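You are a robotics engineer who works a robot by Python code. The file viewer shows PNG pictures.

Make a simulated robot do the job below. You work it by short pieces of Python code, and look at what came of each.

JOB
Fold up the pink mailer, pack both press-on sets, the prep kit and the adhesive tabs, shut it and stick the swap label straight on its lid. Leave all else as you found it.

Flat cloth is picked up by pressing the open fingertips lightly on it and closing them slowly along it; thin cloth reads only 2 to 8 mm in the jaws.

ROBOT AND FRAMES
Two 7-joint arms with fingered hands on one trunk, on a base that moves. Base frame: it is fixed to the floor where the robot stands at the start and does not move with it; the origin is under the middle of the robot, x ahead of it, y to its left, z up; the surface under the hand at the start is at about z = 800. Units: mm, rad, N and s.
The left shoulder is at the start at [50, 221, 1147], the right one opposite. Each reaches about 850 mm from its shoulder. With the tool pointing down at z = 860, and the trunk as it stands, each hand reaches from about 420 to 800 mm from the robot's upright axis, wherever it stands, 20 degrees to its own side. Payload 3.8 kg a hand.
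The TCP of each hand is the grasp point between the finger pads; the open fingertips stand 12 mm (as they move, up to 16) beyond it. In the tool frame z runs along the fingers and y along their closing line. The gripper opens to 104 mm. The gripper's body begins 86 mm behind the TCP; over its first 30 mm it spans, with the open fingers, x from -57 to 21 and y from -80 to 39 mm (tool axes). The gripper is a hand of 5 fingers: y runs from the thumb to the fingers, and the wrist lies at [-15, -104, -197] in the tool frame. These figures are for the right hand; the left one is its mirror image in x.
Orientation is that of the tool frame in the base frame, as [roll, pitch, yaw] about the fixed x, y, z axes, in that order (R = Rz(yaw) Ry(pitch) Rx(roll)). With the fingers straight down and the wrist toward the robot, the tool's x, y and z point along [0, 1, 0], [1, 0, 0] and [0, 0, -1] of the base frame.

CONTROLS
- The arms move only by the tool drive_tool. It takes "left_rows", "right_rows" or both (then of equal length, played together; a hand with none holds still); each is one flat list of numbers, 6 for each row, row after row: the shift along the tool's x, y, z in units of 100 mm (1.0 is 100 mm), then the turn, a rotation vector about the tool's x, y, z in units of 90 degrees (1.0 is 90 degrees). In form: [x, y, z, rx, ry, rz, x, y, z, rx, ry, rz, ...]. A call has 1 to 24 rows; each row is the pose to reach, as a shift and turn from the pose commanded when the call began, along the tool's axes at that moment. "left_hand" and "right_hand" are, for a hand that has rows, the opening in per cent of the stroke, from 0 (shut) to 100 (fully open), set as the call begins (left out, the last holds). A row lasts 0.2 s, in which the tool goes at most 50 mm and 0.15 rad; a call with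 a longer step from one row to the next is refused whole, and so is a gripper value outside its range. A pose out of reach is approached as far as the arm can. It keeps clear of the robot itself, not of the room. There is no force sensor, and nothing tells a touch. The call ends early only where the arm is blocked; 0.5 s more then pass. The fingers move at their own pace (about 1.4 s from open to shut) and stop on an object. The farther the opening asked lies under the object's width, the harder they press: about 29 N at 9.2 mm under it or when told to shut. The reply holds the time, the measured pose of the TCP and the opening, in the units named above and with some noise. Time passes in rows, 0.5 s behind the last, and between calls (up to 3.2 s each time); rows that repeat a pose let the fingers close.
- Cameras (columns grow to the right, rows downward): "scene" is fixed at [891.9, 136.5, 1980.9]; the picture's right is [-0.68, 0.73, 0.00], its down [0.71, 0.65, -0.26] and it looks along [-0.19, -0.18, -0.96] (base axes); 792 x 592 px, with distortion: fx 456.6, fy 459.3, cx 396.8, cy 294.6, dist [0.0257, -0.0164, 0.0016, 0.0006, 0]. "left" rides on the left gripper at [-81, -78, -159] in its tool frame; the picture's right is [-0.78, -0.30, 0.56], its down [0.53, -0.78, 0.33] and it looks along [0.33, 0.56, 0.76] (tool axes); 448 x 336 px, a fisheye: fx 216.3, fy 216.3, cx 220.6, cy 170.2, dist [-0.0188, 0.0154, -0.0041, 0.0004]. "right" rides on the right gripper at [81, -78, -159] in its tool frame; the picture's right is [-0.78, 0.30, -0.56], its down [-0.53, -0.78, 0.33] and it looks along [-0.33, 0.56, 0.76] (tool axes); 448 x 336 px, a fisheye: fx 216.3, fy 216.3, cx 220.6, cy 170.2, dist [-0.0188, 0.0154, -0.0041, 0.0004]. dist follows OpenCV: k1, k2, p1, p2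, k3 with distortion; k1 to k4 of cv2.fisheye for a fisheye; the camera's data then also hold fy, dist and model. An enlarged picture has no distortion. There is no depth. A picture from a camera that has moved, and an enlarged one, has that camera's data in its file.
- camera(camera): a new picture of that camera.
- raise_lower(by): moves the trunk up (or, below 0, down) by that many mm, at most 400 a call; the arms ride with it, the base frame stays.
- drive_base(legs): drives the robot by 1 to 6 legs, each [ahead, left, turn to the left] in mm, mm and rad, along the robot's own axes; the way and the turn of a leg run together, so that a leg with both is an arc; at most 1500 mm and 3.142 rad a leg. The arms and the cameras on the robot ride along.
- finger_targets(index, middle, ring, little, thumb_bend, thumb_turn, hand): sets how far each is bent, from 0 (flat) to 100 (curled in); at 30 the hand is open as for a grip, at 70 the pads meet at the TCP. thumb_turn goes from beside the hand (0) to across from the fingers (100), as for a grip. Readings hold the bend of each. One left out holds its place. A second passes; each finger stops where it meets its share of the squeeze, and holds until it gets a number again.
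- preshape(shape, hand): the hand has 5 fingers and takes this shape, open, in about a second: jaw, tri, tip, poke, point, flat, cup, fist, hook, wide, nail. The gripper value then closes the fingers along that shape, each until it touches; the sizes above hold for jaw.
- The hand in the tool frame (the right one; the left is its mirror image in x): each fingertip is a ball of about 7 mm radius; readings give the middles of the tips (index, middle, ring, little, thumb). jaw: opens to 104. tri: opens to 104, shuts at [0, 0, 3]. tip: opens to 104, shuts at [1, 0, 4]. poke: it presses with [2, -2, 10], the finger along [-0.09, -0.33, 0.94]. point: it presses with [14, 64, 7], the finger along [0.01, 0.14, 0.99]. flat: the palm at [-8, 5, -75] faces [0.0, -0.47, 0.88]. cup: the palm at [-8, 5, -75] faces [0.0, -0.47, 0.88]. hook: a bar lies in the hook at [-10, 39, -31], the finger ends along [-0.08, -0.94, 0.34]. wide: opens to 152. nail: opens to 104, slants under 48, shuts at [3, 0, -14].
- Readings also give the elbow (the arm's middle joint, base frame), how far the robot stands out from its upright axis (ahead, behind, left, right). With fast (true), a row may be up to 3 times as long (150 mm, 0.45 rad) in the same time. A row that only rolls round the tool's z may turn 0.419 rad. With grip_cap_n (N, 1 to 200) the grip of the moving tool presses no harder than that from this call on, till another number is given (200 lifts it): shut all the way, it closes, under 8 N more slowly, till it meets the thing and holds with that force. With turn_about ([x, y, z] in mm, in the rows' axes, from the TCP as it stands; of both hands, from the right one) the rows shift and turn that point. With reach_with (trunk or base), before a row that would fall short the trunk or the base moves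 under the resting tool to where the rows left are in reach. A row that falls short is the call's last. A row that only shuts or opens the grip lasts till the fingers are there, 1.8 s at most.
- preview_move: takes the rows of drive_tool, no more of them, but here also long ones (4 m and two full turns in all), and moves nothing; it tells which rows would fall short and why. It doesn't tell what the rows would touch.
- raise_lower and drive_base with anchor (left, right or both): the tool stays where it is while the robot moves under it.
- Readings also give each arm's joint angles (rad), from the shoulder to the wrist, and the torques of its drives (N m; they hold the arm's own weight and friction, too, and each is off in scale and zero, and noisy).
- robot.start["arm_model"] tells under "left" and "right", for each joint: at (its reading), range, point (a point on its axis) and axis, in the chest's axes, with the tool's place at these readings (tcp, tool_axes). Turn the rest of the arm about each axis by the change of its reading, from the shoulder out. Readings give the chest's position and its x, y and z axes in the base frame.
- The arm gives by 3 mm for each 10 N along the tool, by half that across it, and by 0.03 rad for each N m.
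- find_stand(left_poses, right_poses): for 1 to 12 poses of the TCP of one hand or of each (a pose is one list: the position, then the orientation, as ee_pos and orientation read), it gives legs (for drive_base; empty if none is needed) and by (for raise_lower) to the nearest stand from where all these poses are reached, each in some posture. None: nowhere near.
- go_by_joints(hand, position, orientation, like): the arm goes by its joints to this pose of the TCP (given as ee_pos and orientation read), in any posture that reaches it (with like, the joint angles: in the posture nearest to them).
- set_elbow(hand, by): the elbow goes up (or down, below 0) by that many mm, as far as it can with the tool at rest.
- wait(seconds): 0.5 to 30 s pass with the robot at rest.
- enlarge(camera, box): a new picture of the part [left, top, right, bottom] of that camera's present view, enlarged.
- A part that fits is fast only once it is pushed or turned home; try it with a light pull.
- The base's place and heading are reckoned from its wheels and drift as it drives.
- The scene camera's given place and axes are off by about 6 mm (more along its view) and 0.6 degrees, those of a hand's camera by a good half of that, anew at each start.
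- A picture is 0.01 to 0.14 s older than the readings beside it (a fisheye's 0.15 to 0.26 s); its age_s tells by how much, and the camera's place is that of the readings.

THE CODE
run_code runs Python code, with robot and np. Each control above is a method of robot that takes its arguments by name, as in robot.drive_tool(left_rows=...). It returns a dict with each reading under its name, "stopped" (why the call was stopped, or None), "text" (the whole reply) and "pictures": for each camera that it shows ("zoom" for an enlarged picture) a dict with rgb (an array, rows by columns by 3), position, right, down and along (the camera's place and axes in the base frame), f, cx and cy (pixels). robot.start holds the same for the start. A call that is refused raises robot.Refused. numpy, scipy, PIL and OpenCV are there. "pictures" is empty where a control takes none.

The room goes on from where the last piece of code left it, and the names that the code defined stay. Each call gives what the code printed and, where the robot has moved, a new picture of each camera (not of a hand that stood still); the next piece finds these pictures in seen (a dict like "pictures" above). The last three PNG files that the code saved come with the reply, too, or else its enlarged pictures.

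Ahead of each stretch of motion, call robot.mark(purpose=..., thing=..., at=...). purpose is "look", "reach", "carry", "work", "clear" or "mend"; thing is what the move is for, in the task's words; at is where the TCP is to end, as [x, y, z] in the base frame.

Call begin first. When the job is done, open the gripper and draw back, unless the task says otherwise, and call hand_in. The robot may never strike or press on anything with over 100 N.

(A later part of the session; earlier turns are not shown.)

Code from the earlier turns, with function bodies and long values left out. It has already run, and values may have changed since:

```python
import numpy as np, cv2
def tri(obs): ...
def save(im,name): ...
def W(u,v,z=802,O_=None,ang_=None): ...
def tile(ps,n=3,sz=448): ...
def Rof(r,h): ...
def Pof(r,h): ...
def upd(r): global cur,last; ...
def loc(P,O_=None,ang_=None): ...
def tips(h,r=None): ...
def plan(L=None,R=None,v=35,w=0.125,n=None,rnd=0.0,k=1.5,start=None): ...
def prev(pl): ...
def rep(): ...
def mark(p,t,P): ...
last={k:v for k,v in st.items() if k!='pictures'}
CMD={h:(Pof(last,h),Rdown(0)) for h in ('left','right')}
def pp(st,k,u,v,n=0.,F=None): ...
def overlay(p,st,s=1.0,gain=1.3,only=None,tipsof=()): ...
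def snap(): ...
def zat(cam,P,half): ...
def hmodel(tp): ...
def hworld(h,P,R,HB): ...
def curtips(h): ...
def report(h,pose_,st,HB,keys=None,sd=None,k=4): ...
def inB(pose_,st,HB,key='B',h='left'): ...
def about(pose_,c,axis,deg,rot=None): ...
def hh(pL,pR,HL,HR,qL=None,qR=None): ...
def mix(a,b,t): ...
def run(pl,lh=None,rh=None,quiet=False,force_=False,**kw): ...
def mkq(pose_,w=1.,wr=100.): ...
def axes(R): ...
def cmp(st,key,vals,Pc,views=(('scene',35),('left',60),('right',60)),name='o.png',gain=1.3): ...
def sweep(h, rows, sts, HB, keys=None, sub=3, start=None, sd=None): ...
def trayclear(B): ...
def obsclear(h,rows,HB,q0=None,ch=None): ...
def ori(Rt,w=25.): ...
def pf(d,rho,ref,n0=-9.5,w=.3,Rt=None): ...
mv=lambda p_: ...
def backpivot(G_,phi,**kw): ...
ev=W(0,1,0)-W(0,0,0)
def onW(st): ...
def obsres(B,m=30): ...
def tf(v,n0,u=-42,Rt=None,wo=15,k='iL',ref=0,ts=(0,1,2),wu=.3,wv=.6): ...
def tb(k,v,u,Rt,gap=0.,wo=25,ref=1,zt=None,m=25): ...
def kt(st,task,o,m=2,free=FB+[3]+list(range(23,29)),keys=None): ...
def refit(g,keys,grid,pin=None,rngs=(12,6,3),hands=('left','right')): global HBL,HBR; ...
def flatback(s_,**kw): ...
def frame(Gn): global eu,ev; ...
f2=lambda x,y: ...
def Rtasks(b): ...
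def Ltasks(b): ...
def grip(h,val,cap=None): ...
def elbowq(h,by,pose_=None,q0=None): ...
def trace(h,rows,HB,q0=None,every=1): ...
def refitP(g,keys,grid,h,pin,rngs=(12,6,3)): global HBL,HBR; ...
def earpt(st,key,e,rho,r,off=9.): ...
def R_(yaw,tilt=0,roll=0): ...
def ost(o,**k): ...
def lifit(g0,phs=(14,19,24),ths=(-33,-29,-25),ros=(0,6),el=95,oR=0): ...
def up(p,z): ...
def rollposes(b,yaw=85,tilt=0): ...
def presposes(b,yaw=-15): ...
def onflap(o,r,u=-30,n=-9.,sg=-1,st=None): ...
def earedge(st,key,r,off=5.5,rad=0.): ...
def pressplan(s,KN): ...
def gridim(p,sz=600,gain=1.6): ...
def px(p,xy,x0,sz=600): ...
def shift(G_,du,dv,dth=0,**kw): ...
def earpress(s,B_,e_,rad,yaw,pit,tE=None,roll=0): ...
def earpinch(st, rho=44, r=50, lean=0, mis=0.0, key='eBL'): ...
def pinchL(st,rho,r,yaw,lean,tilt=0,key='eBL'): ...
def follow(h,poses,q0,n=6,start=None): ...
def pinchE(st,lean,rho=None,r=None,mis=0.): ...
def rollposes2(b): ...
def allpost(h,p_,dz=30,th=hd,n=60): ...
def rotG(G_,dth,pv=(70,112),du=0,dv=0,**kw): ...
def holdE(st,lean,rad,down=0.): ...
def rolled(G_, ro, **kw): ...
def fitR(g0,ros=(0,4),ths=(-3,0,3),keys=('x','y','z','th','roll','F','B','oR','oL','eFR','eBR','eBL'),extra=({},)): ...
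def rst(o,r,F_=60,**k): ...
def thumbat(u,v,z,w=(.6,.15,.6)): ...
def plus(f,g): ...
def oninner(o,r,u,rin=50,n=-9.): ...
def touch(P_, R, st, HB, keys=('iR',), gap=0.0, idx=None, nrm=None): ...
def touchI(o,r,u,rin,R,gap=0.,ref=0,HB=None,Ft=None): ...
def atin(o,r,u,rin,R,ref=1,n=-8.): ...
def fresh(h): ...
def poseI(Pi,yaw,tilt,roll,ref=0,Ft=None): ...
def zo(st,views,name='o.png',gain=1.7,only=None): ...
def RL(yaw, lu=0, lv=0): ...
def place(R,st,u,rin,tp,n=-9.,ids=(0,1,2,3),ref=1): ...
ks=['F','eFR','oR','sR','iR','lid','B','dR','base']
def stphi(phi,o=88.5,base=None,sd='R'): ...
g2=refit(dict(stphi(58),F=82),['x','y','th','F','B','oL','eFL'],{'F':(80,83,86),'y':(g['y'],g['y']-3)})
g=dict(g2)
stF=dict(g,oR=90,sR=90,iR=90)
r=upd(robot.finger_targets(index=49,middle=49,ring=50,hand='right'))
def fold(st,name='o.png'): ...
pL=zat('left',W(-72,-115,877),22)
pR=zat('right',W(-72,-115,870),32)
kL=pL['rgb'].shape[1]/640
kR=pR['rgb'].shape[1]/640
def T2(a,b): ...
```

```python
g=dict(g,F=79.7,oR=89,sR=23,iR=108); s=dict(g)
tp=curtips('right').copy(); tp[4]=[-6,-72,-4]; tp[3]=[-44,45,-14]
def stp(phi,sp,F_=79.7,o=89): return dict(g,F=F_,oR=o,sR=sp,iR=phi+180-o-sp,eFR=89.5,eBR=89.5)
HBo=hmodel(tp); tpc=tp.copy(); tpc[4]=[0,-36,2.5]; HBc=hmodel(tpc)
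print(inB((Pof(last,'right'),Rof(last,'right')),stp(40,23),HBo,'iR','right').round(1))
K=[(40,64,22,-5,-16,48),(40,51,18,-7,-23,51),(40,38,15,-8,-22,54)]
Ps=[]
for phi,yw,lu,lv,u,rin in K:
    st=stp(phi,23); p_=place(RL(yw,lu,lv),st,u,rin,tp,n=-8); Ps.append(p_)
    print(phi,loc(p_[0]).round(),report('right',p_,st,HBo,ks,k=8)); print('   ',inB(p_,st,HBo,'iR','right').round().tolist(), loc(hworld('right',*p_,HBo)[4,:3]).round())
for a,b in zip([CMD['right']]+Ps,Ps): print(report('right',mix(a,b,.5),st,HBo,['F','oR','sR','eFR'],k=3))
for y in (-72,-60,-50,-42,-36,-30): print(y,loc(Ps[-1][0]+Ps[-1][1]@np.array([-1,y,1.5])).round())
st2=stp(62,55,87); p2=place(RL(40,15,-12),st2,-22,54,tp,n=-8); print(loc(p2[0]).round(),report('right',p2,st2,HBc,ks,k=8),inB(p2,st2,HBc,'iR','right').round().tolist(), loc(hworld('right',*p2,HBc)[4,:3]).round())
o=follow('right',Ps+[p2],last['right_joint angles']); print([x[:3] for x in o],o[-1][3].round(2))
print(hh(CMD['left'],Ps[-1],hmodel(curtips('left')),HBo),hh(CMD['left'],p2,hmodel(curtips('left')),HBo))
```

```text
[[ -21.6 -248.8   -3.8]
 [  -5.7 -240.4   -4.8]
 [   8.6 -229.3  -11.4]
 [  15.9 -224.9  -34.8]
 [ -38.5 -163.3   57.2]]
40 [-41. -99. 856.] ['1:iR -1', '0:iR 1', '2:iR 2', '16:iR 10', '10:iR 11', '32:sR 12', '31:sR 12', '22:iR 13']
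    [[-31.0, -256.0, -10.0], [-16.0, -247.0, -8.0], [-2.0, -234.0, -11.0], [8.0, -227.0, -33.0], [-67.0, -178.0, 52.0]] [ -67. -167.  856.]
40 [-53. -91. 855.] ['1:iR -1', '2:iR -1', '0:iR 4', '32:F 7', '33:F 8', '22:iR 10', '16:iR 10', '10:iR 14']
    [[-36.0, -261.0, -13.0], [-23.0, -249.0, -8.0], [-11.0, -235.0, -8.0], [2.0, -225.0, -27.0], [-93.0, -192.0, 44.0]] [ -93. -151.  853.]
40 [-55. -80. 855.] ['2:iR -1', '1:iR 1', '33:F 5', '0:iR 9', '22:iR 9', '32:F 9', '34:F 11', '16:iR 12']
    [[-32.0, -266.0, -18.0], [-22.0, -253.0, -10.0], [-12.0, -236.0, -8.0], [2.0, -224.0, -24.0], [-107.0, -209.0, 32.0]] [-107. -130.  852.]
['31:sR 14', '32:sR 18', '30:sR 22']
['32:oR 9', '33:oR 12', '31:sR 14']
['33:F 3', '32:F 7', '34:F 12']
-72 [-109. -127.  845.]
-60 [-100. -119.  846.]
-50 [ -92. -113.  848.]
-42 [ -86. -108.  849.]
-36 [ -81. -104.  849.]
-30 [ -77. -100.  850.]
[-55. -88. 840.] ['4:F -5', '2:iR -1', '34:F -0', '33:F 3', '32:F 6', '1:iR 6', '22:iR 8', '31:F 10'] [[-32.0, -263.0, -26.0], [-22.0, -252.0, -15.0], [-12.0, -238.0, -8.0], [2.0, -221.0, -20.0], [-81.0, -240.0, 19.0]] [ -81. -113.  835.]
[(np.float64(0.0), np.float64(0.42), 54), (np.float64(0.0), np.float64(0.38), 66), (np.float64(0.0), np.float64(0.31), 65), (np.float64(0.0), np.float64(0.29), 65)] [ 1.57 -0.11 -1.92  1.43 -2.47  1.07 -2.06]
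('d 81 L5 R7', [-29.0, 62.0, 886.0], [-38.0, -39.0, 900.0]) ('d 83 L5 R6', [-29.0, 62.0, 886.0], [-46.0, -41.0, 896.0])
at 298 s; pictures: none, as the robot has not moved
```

```python
K=[(44,64,22,-5,-16,48),(42,51,18,-7,-23,51),(40,39,15,-8,-25,53),(39,27,14,-10,-18,54)]
Ps=[]
for phi,yw,lu,lv,u,rin in K:
    st=stp(phi,23); p_=place(RL(yw,lu,lv),st,u,rin,tp,n=-8); Ps.append(p_)
    print(phi,loc(p_[0]).round(),report('right',p_,st,HBo,ks,k=6)); print('   ',inB(p_,st,HBo,'iR','right').round().tolist(), loc(hworld('right',*p_,HBo)[4,:3]).round())
for a,b in zip([CMD['right']]+Ps,Ps): print(report('right',mix(a,b,.5),st,HBo,['F','oR','sR','eFR'],k=3))
for y in (-72,-60,-50,-42,-36,-30): print(y,loc(Ps[-1][0]+Ps[-1][1]@np.array([-1,y,1.5])).round())
pl=plan(R=Ps,v=10,w=0.11,rnd=0.7); trace('right',pl['right'],HBo); prev(pl)
mark('mend','front wall of the pink mailer',Ps[-1][0])
r=upd(robot.finger_targets(thumb_bend=17,little=40,hand='right')); print(r['right_bend'],r['stopped'])
print(fresh('right').round(1))
run(pl)
print(fresh('right').round(1)); print(loc(tips('right')).round())
snap(); fold(stp(40,23))
```

```text
44 [ -41. -101.  853.] ['1:iR -1', '2:iR 1', '0:iR 2', '16:iR 10', '31:sR 11', '22:iR 12']
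    [[-31.0, -256.0, -11.0], [-16.0, -246.0, -8.0], [-2.0, -233.0, -10.0], [8.0, -225.0, -31.0], [-67.0, -182.0, 56.0]] [ -67. -168.  853.]
42 [-53. -91. 853.] ['2:iR -1', '1:iR -1', '0:iR 5', '32:F 6', '33:F 9', '22:iR 9']
    [[-36.0, -261.0, -14.0], [-23.0, -249.0, -8.0], [-11.0, -235.0, -8.0], [2.0, -225.0, -27.0], [-93.0, -194.0, 46.0]] [ -93. -152.  852.]
40 [-58. -81. 855.] ['2:iR -1', '1:iR 1', '33:F 8', '0:iR 8', '22:iR 9', '32:F 12']
    [[-35.0, -265.0, -17.0], [-25.0, -252.0, -10.0], [-15.0, -235.0, -8.0], [-1.0, -223.0, -25.0], [-109.0, -207.0, 32.0]] [-109. -132.  853.]
39 [-52. -73. 856.] ['2:iR -1', '1:iR 2', '33:F 8', '22:iR 9', '0:iR 10', '32:F 11']
    [[-25.0, -267.0, -19.0], [-18.0, -253.0, -11.0], [-11.0, -235.0, -8.0], [3.0, -220.0, -23.0], [-113.0, -222.0, 21.0]] [-113. -112.  851.]
['31:sR 13', '32:sR 18', '30:sR 21']
['32:oR 8', '31:sR 12', '33:oR 13']
['33:F 5', '32:F 8', '34:F 14']
['33:F 8', '32:F 11', '34:F 14']
-72 [-114. -109.  845.]
-60 [-103. -103.  846.]
-50 [-95. -98. 848.]
-42 [-88. -94. 849.]
-36 [-83. -91. 850.]
-30 [-77. -88. 850.]
['54(9)', '52(9)', '53(9)', '58(9)', '64(9)', '68(5)', '65(5)', '65(5)', '67(5)', '69(5)'] [ 1.53 -0.17 -1.87  1.37 -2.52  1.22 -1.87] [ 244. -248. 1130.]
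PREVIEW every row is in reach
right fingertips at the last pose, as now bent (base frame): [[546.0, 26.0, 853.0], [547.0, 9.0, 857.0], [551.0, -8.0, 866.0], [541.0, -18.0, 883.0], [498.0, 15.0, 847.0]]
[50.0, 51.0, 50.0, 48.0, 0.0, 99.0] None
[[  4.3  31.8   3.7]
 [-12.3  30.3   5.1]
 [-30.9  31.2   2. ]
 [-42.7  36.8 -13.1]
 [ -5.1 -74.   -6.2]]
L loc [ 19.3 100.8 839.7] dev [ 1.6 -0.7 13. ] drot [ 0.2 -0.6  0. ] open 0.2 q [ 0.72  1.24 -0.85  1.47  2.04 -0.78 -1.88] elb [ 291.  414. 1094.]
R loc [-52.8 -73.3 857.5] dev [-0.6 -0.8  1.9] drot [-0.2 -0.5 -0. ] open 91.6 q [ 1.39 -0.13 -1.72  1.39 -2.68  1.3  -1.98] elb [ 238. -255. 1093.]
  sign clr 61 chest [-1.8, -0.5, 1182.5] t 301.9 stopped None
[[  6.2  31.5   5.4]
 [-11.6  31.6   5.1]
 [-31.2  31.9   2.1]
 [-43.3  43.4 -13.9]
 [ -5.1 -73.2  -5.1]]
[[ -27.  -54.  855.]
 [ -19.  -69.  860.]
 [ -11.  -85.  868.]
 [   0.  -87.  888.]
 [-115. -112.  853.]]
at 302 s; pictures: scene, right, o.png
```

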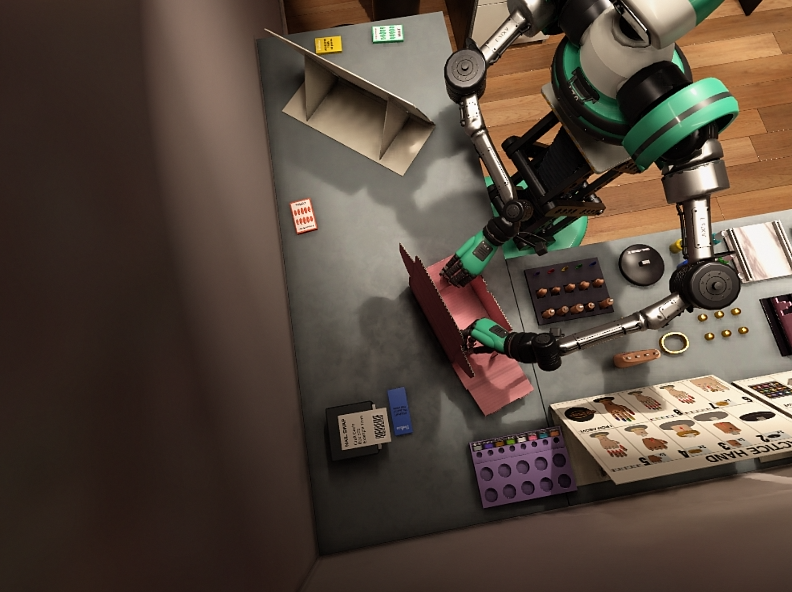

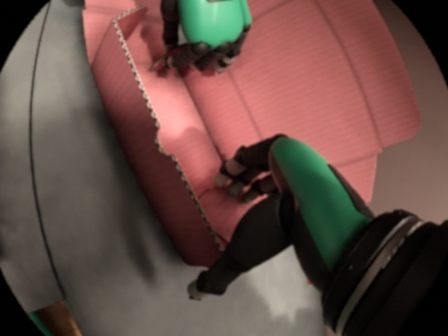

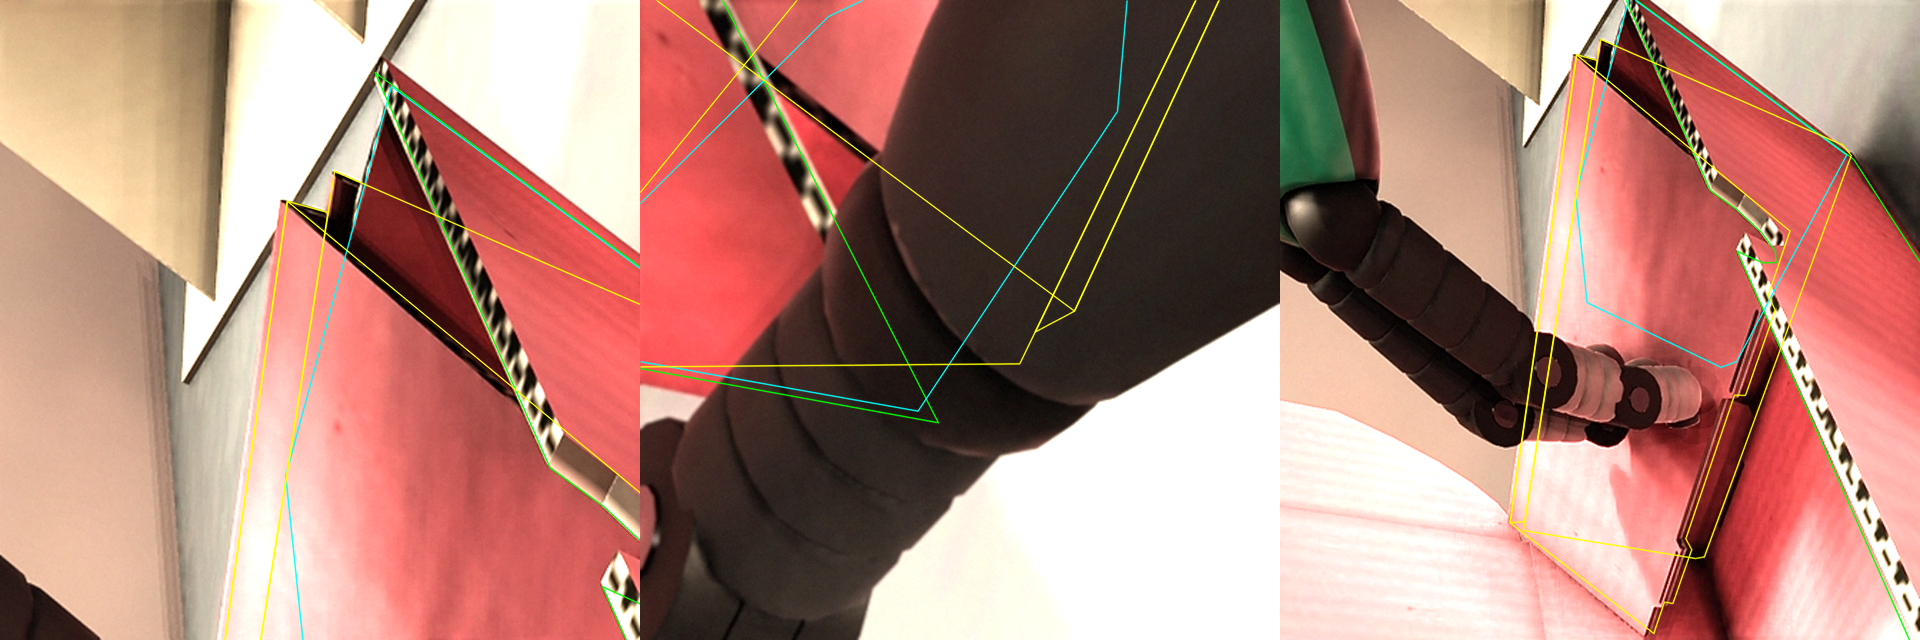

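```python
mark('work','front wall of the pink mailer',CMD['right'][0])
r=upd(robot.finger_targets(thumb_bend=46,hand='right')); print(r['right_bend'],r['stopped'])
print(fresh('right').round(1)); print(loc(tips('right')).round()); rep()
snap(); fold(stp(38,23,88))
```

```text
[49.0, 50.0, 50.0, 42.0, 50.0, 99.0] None
[[  6.2  31.5   5.4]
 [-11.6  31.6   5.1]
 [-30.8  30.8   2.9]
 [-43.4  44.4 -13.7]
 [  0.1 -35.    2. ]]
[[-27. -54. 855.]
 [-20. -69. 860.]
 [-12. -85. 867.]
 [  1. -87. 888.]
 [-83. -90. 850.]]
L loc [ 19.4 100.7 839.7] dev [ 1.6 -0.8 13. ] drot [ 0.2 -0.6  0. ] open 0.2 q [ 0.72  1.24 -0.85  1.47  2.04 -0.78 -1.88] elb [ 290.  414. 1094.]
R loc [-53.2 -73.2 857.3] dev [-1.  -0.7  1.7] drot [-0.3 -0.5 -0. ] open 55.8 q [ 1.39 -0.14 -1.72  1.39 -2.68  1.3  -1.98] elb [ 237. -255. 1090.]
  sign clr 61 chest [-2.1, -0.7, 1182.5] t 303.2 stopped None
at 304 s; pictures: scene, right, o.png
```

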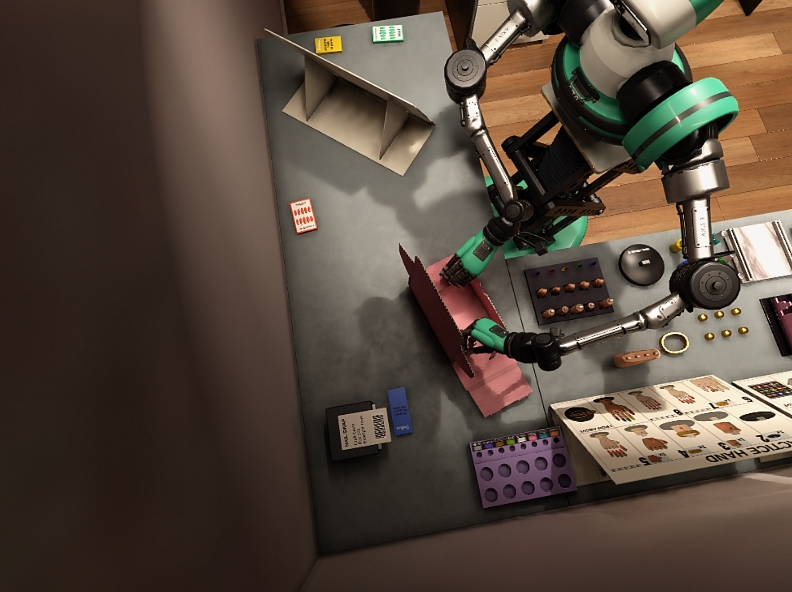

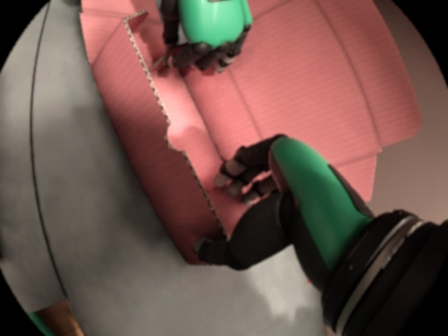

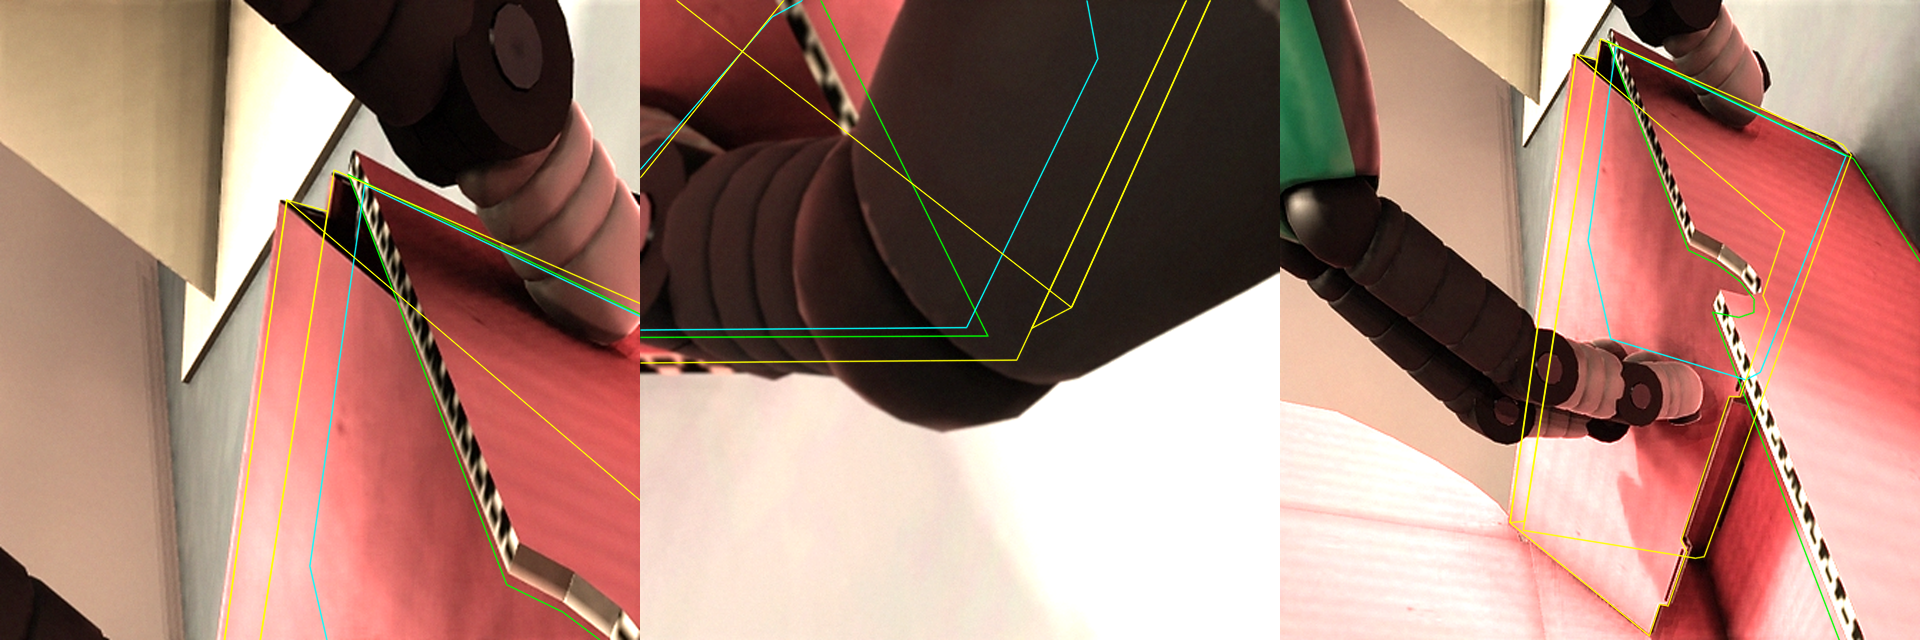

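```python
g=dict(g,F=87); tp=curtips('right'); HB1=hmodel(tp)
Pt=CMD['right'][0]+CMD['right'][1]@tp[4]
p1=about(CMD['right'],Pt,ev,15); p1=(p1[0]+[0,0,-8]+1.0*ev,p1[1])
print(axes(p1[1]),loc(p1[0]+tp@p1[1].T).round())
for t,st in ((.5,stp(50,35,87)),(1,stp(62,48,87))):
    p_=mix(CMD['right'],p1,t); print(report('right',p_,st,HB1,ks,k=7),inB(p_,st,HB1,'iR','right').round().tolist())
pl=plan(R=[p1],v=6,w=0.05); trace('right',pl['right'],HB1); print(hh(CMD['left'],p1,hmodel(curtips('left')),HB1))
mark('work','right side wall of the pink mailer',p1[0])
run(pl)
print(fresh('right').round(1)); print(loc(tips('right')).round())
snap(); fold(stp(60,40,87))
```

```text
('y', [0.87, 0.48, -0.09], 'z', [-0.01, -0.17, -0.99]) [[-27. -52. 830.]
 [-18. -67. 833.]
 [-10. -84. 838.]
 [  9. -85. 855.]
 [-82. -89. 841.]]
['2:iR -4', '4:F -3', '34:F -0', '33:F 1', '1:iR 5', '22:iR 5', '32:F 6'] [[-27.0, -271.0, -23.0], [-18.0, -258.0, -14.0], [-10.0, -243.0, -5.0], [6.0, -227.0, -16.0], [-82.0, -244.0, 3.0]]
['4:F -3', '33:F -2', '34:F -2', '2:iR -1', '32:F -0', '3:iR 6', '22:iR 7'] [[-27.0, -273.0, -32.0], [-18.0, -263.0, -20.0], [-10.0, -251.0, -8.0], [9.0, -236.0, -15.0], [-82.0, -246.0, -5.0]]
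['63(5)', '64(5)', '65(5)', '66(5)', '67(5)', '68(5)', '69(5)'] [ 1.35 -0.17 -1.61  1.18 -2.4   1.22 -2.21] [ 234. -242. 1088.]
('d 74 L11 R5', [-11.0, 61.0, 896.0], [-25.0, -32.0, 911.0])
L loc [ 18.7 101.4 839.8] dev [ 0.9 -0.1 13.1] drot [-0.  -0.8  0. ] open 0.2 q [ 0.72  1.23 -0.85  1.46  2.04 -0.79 -1.89] elb [ 293.  410. 1092.]
R loc [-55.3 -66.7 852.2] dev [-3.8  4.9 12.6] drot [-0.8 -2.9  0.9] open 56.2 q [ 1.36 -0.17 -1.61  1.23 -2.45  1.24 -2.19] elb [ 238. -247. 1092.]
  sign clr 70 chest [-4.6, 0.8, 1184.4] t 305.2 stopped None
[[  5.9  31.8   4.9]
 [-12.3  31.    5.5]
 [-29.6  32.9   1.7]
 [-43.3  45.7 -14.8]
 [ -0.1 -39.4   2.4]]
[[-30. -47. 845.]
 [-22. -63. 847.]
 [-12. -76. 854.]
 [  5. -78. 872.]
 [-89. -87. 852.]]
at 305 s; pictures: scene, right, o.png
```

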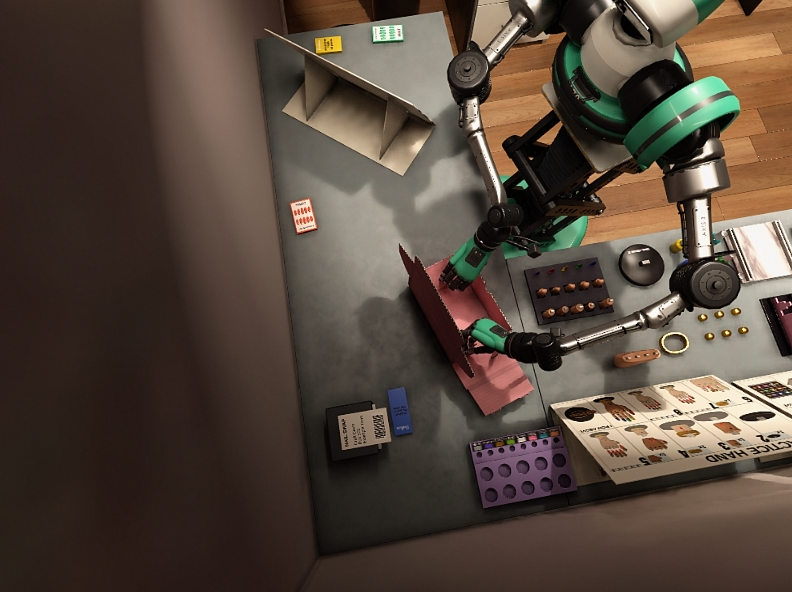

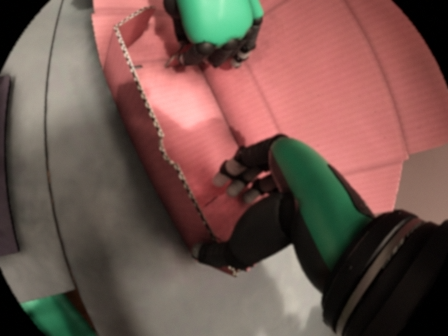

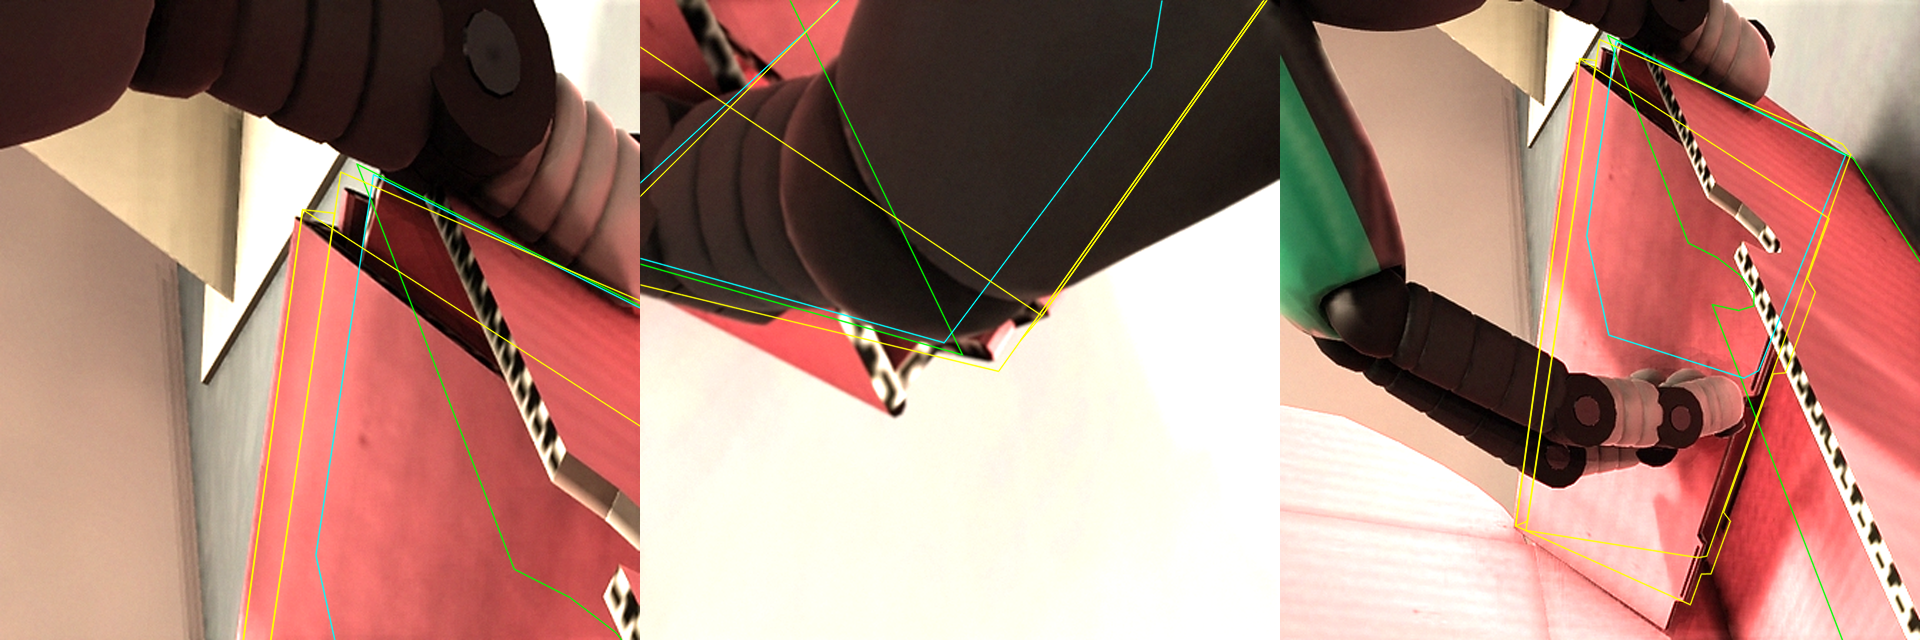

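```python
pS=(Ps[-1][0]-4*ev+[0,0,7],Ps[-1][1])
mark('mend','front wall of the pink mailer',pS[0])
run(plan(R=[pS],v=10,w=0.08))
print(fresh('right').round(1)); print(loc(tips('right')).round())
r=upd(robot.finger_targets(thumb_bend=52,hand='right')); print(r['right_bend'],r['stopped'])
print(fresh('right').round(1)); print(loc(tips('right')).round()); rep()
snap(); fold(stp(34,23,90))
```

```text
L loc [ 19.2 100.3 839.7] dev [ 1.4 -1.2 13. ] drot [ 0.  -0.6 -0.1] open 0.2 q [ 0.72  1.24 -0.85  1.47  2.04 -0.78 -1.89] elb [ 292.  414. 1095.]
R loc [-53.4 -78.4 862.7] dev [-1.2 -1.9  0.1] drot [-0.1 -0.4 -0.1] open 58.7 q [ 1.39 -0.12 -1.71  1.41 -2.67  1.31 -1.99] elb [ 237. -259. 1094.]
  sign clr 58 chest [-1.1, -1.3, 1183.0] t 307.2 stopped None
[[  4.9  34.2   3. ]
 [-11.7  34.3   3.4]
 [-30.7  28.2   2.5]
 [-44.3  46.  -15.3]
 [ -1.6 -38.8   1.9]]
[[-25. -58. 863.]
 [-18. -72. 867.]
 [-15. -92. 872.]
 [  2. -92. 896.]
 [-86. -99. 856.]]
[49.0, 49.0, 53.0, 41.0, 51.0, 100.0] None
[[  4.9  34.2   3. ]
 [-11.7  34.3   3.4]
 [-30.7  28.2   2.5]
 [-44.3  46.  -15.3]
 [ -0.  -29.4   1.7]]
[[-26. -58. 863.]
 [-18. -72. 867.]
 [-15. -92. 872.]
 [  2. -92. 896.]
 [-79. -93. 857.]]
L loc [ 19.1 100.3 839.6] dev [ 1.3 -1.2 12.9] drot [ 0.  -0.6 -0.1] open 0.2 q [ 0.72  1.23 -0.85  1.47  2.04 -0.78 -1.89] elb [ 292.  411. 1095.]
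R loc [-53.8 -78.5 862.7] dev [-1.6 -1.9  0.1] drot [-0.1 -0.4 -0.1] open 49.1 q [ 1.39 -0.12 -1.71  1.41 -2.67  1.31 -1.99] elb [ 237. -259. 1094.]
  sign clr 59 chest [-1.3, -1.3, 1183.0] t 308.5 stopped None
at 308 s; pictures: scene, right, o.png
```

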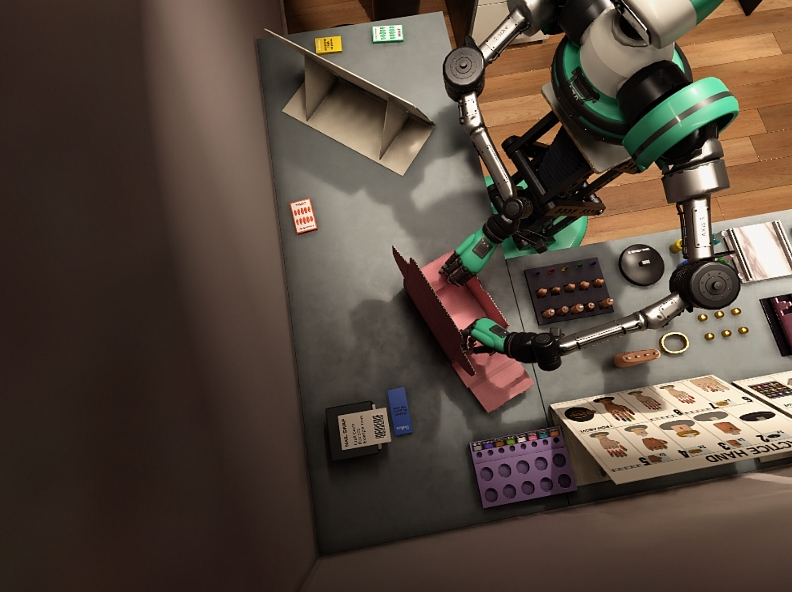

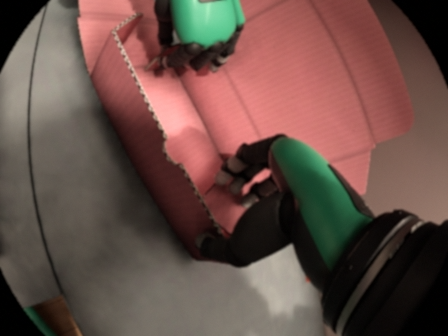

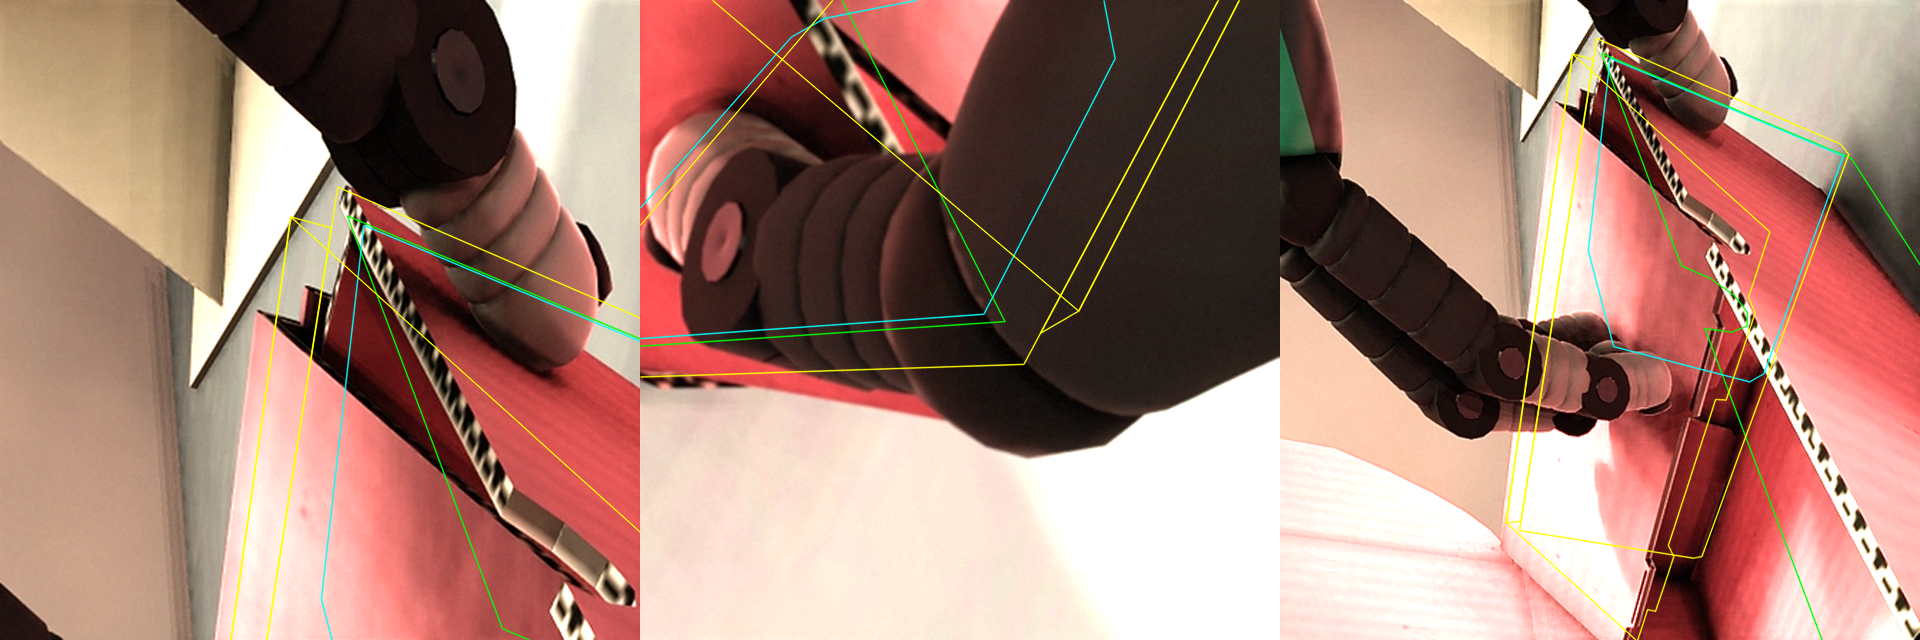

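```python
g2=refit(dict(stp(34,23,81),th=-17),['x','y','th','F','B','oL','eFL','oR'],{'F':(79,83),'th':(-18,-16),'x':(596,600),'y':(64,68)})
print({k:round(v,1) for k,v in g2.items()})
frame(g2); print(loc(tips('right')).round()); print(loc(tips('left')).round())
zo(g2,[('scene',W(0,-20,860),75),('left',W(-20,-100,860),50),('right',W(-40,-80,870),90),('left',W(-72,-115,877),22),('left',W(-60,40,850),120),('right',W(0,80,850),60)])
```

```text
{'x': 597.39, 'y': 57.35, 'th': -16.36, 'F': 75.46, 'B': 89.13, 'oL': 13.49, 'eFL': 49.89, 'oR': 94.45} n 128 rms 0.75
{'x': 597.4, 'y': 57.3, 'z': 803.0, 'th': -16.4, 'F': 75.5, 'eFL': 49.9, 'eFR': 89.5, 'B': 89.1, 'eBL': 107, 'oL': 13.5, 'rL': 3, 'eBR': 89.5, 'lid': 1.2, 'oR': 94.5, 'rR': 118, 'dL': 0.7, 'sR': 23, 'iR': 102}
[[-39. -49. 863.]
 [-33. -64. 867.]
 [-32. -83. 872.]
 [-15. -84. 896.]
 [-95. -80. 857.]]
[[ 11. 105. 832.]
 [ 30. 105. 843.]
 [ 40. 106. 854.]
 [ 47.  69. 873.]
 [ 20. 117. 839.]]
at 308 s; pictures: o.png
```

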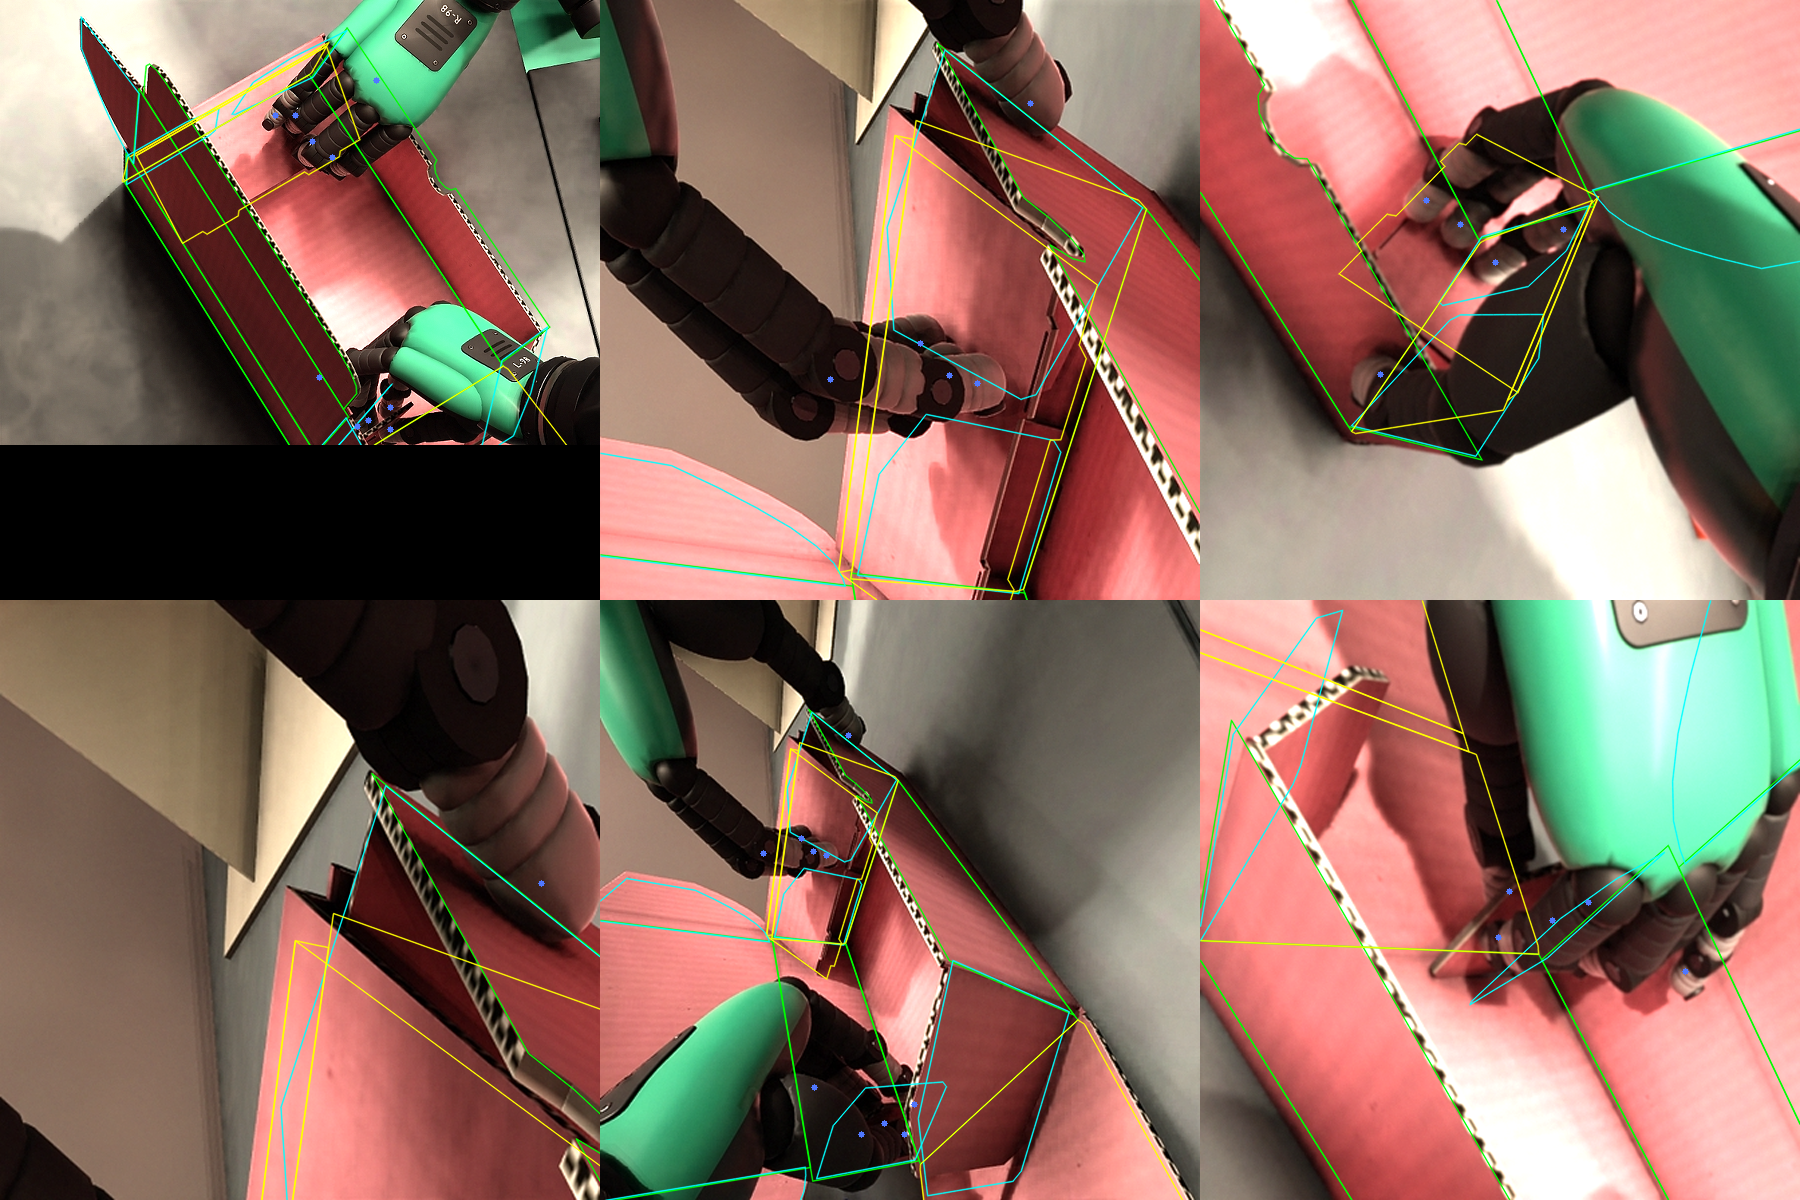

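```python
g2=refit(dict(stp(33,23,80,o=87.5),th=-17,eFL=58,eBL=98),['x','y','th','F','B','oL','eFL'],{'F':(79,82),'th':(-18,-16.5),'x':(594,597),'y':(57,61,65)},rngs=(8,5,3))
print({k:round(v,1) for k,v in g2.items()})
frame(g2); print(loc(tips('right')).round()); print(loc(tips('left')).round())
zo(g2,[('scene',W(0,-20,860),75),('left',W(-20,-100,860),50),('right',W(-40,-80,870),90),('left',W(-72,-115,877),22),('left',W(-60,40,850),120),('right',W(0,80,850),60)])
```

```text
{'x': 594.85, 'y': 57.87, 'th': -16.98, 'F': 77.15, 'B': 87.49, 'oL': 13.46, 'eFL': 60.22} n 121 rms 0.67
{'x': 594.8, 'y': 57.9, 'z': 803.0, 'th': -17.0, 'F': 77.1, 'eFL': 60.2, 'eFR': 89.5, 'B': 87.5, 'eBL': 98, 'oL': 13.5, 'rL': 3, 'eBR': 89.5, 'lid': 1.2, 'oR': 87.5, 'rR': 118, 'dL': 0.7, 'sR': 23, 'iR': 102.5}
[[-36. -49. 863.]
 [-30. -64. 867.]
 [-28. -83. 872.]
 [-11. -84. 896.]
 [-91. -80. 857.]]
[[ 12. 105. 832.]
 [ 31. 106. 843.]
 [ 41. 106. 854.]
 [ 49.  70. 873.]
 [ 21. 118. 839.]]
at 308 s; pictures: o.png
```

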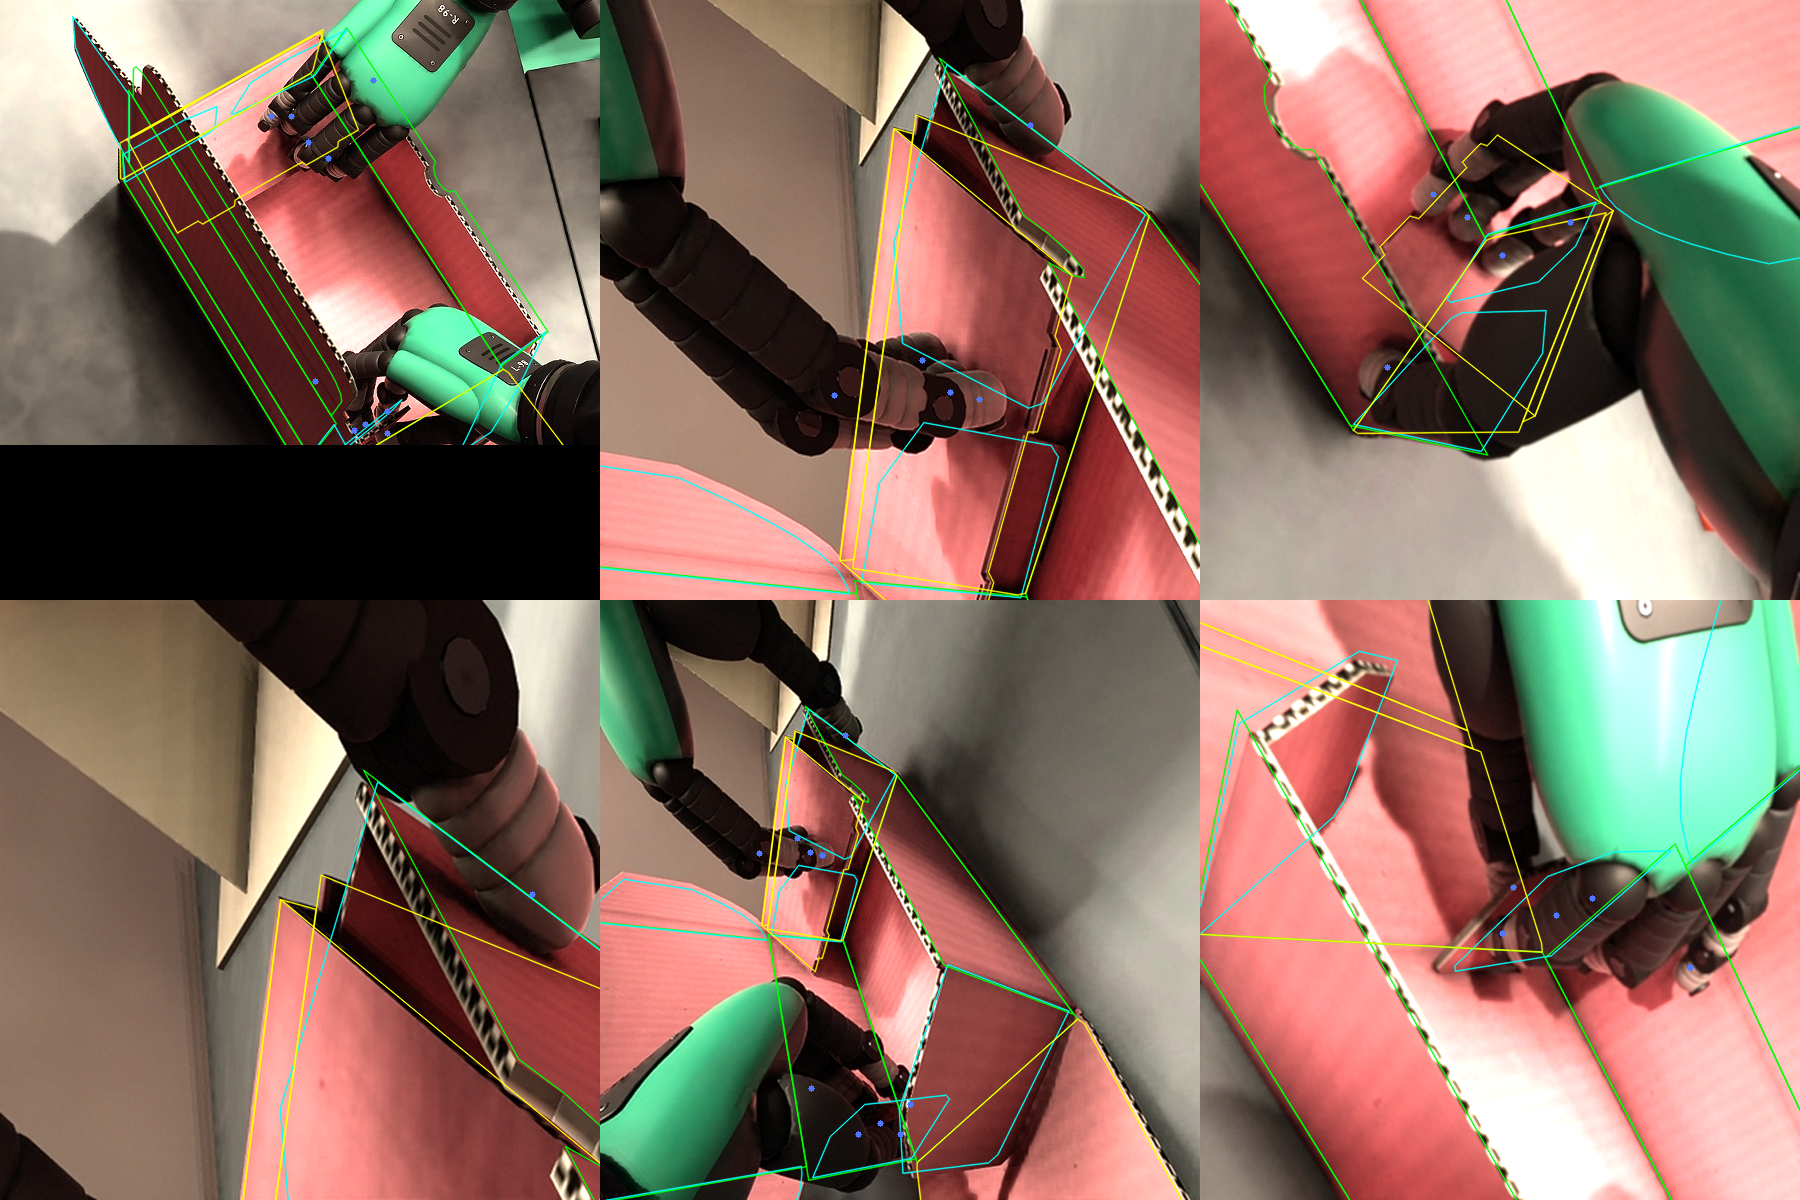

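```python
g=dict(g2,F=78.7,B=88.5); s=dict(g); frame(g)
pS=(CMD['right'][0]+5*ev+[0,0,-4],CMD['right'][1])
mark('mend','front wall of the pink mailer',pS[0])
run(plan(R=[pS],L=[up(CMD['left'],-7)],n=3))
print(fresh('right').round(1)); print(loc(tips('right')).round())
r=upd(robot.finger_targets(thumb_bend=59,hand='right')); print(r['right_bend'],r['stopped'])
print(fresh('right').round(1)); print(loc(tips('right')).round()); rep()
snap(); fold(stp(36,23,89))
```

```text
L loc [ 18.2 107.  838.9] dev [ 1.2 -0.8 19.2] drot [-0.1 -1.1  0.1] open 0.2 q [ 0.71  1.23 -0.85  1.46  2.04 -0.78 -1.9 ] elb [ 293.  412. 1094.]
R loc [-65.8 -61.  860.3] dev [-1.8 -0.5  1.7] drot [-0.2 -0.6 -0.1] open 51.6 q [ 1.38 -0.14 -1.71  1.38 -2.68  1.3  -1.98] elb [ 238. -254. 1093.]
  sign clr 63 chest [-3.2, -0.6, 1184.1] t 309.6 stopped None
[[  5.2  33.8   2.9]
 [-11.4  33.9   3.2]
 [-31.4  27.6   2.7]
 [-44.1  45.6 -15.4]
 [ -1.2 -32.2   2.7]]
[[-37. -42. 861.]
 [-30. -57. 865.]
 [-28. -78. 870.]
 [-12. -78. 893.]
 [-93. -76. 853.]]
[49.0, 49.0, 53.0, 41.0, 52.0, 100.0] None
[[  5.2  33.8   2.9]
 [-11.4  33.9   3.2]
 [-31.1  26.5   3.4]
 [-44.1  45.6 -15.4]
 [ -3.  -33.5   3. ]]
[[-36. -43. 860.]
 [-29. -57. 864.]
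 [-28. -78. 868.]
 [-11. -78. 892.]
 [-93. -79. 853.]]
L loc [ 18.3 106.9 838.9] dev [ 1.3 -0.8 19.2] drot [-0.1 -1.1  0.1] open 0.2 q [ 0.72  1.23 -0.85  1.46  2.04 -0.78 -1.89] elb [ 293.  412. 1094.]
R loc [-64.6 -61.3 859.5] dev [-0.6 -0.7  0.9] drot [-0.2 -0.6 -0.1] open 54.1 q [ 1.38 -0.14 -1.72  1.37 -2.68  1.3  -1.99] elb [ 238. -252. 1093.]
  sign clr 63 chest [-3.4, -0.4, 1184.0] t 311.6 stopped None
at 312 s; pictures: scene, right, o.png
```

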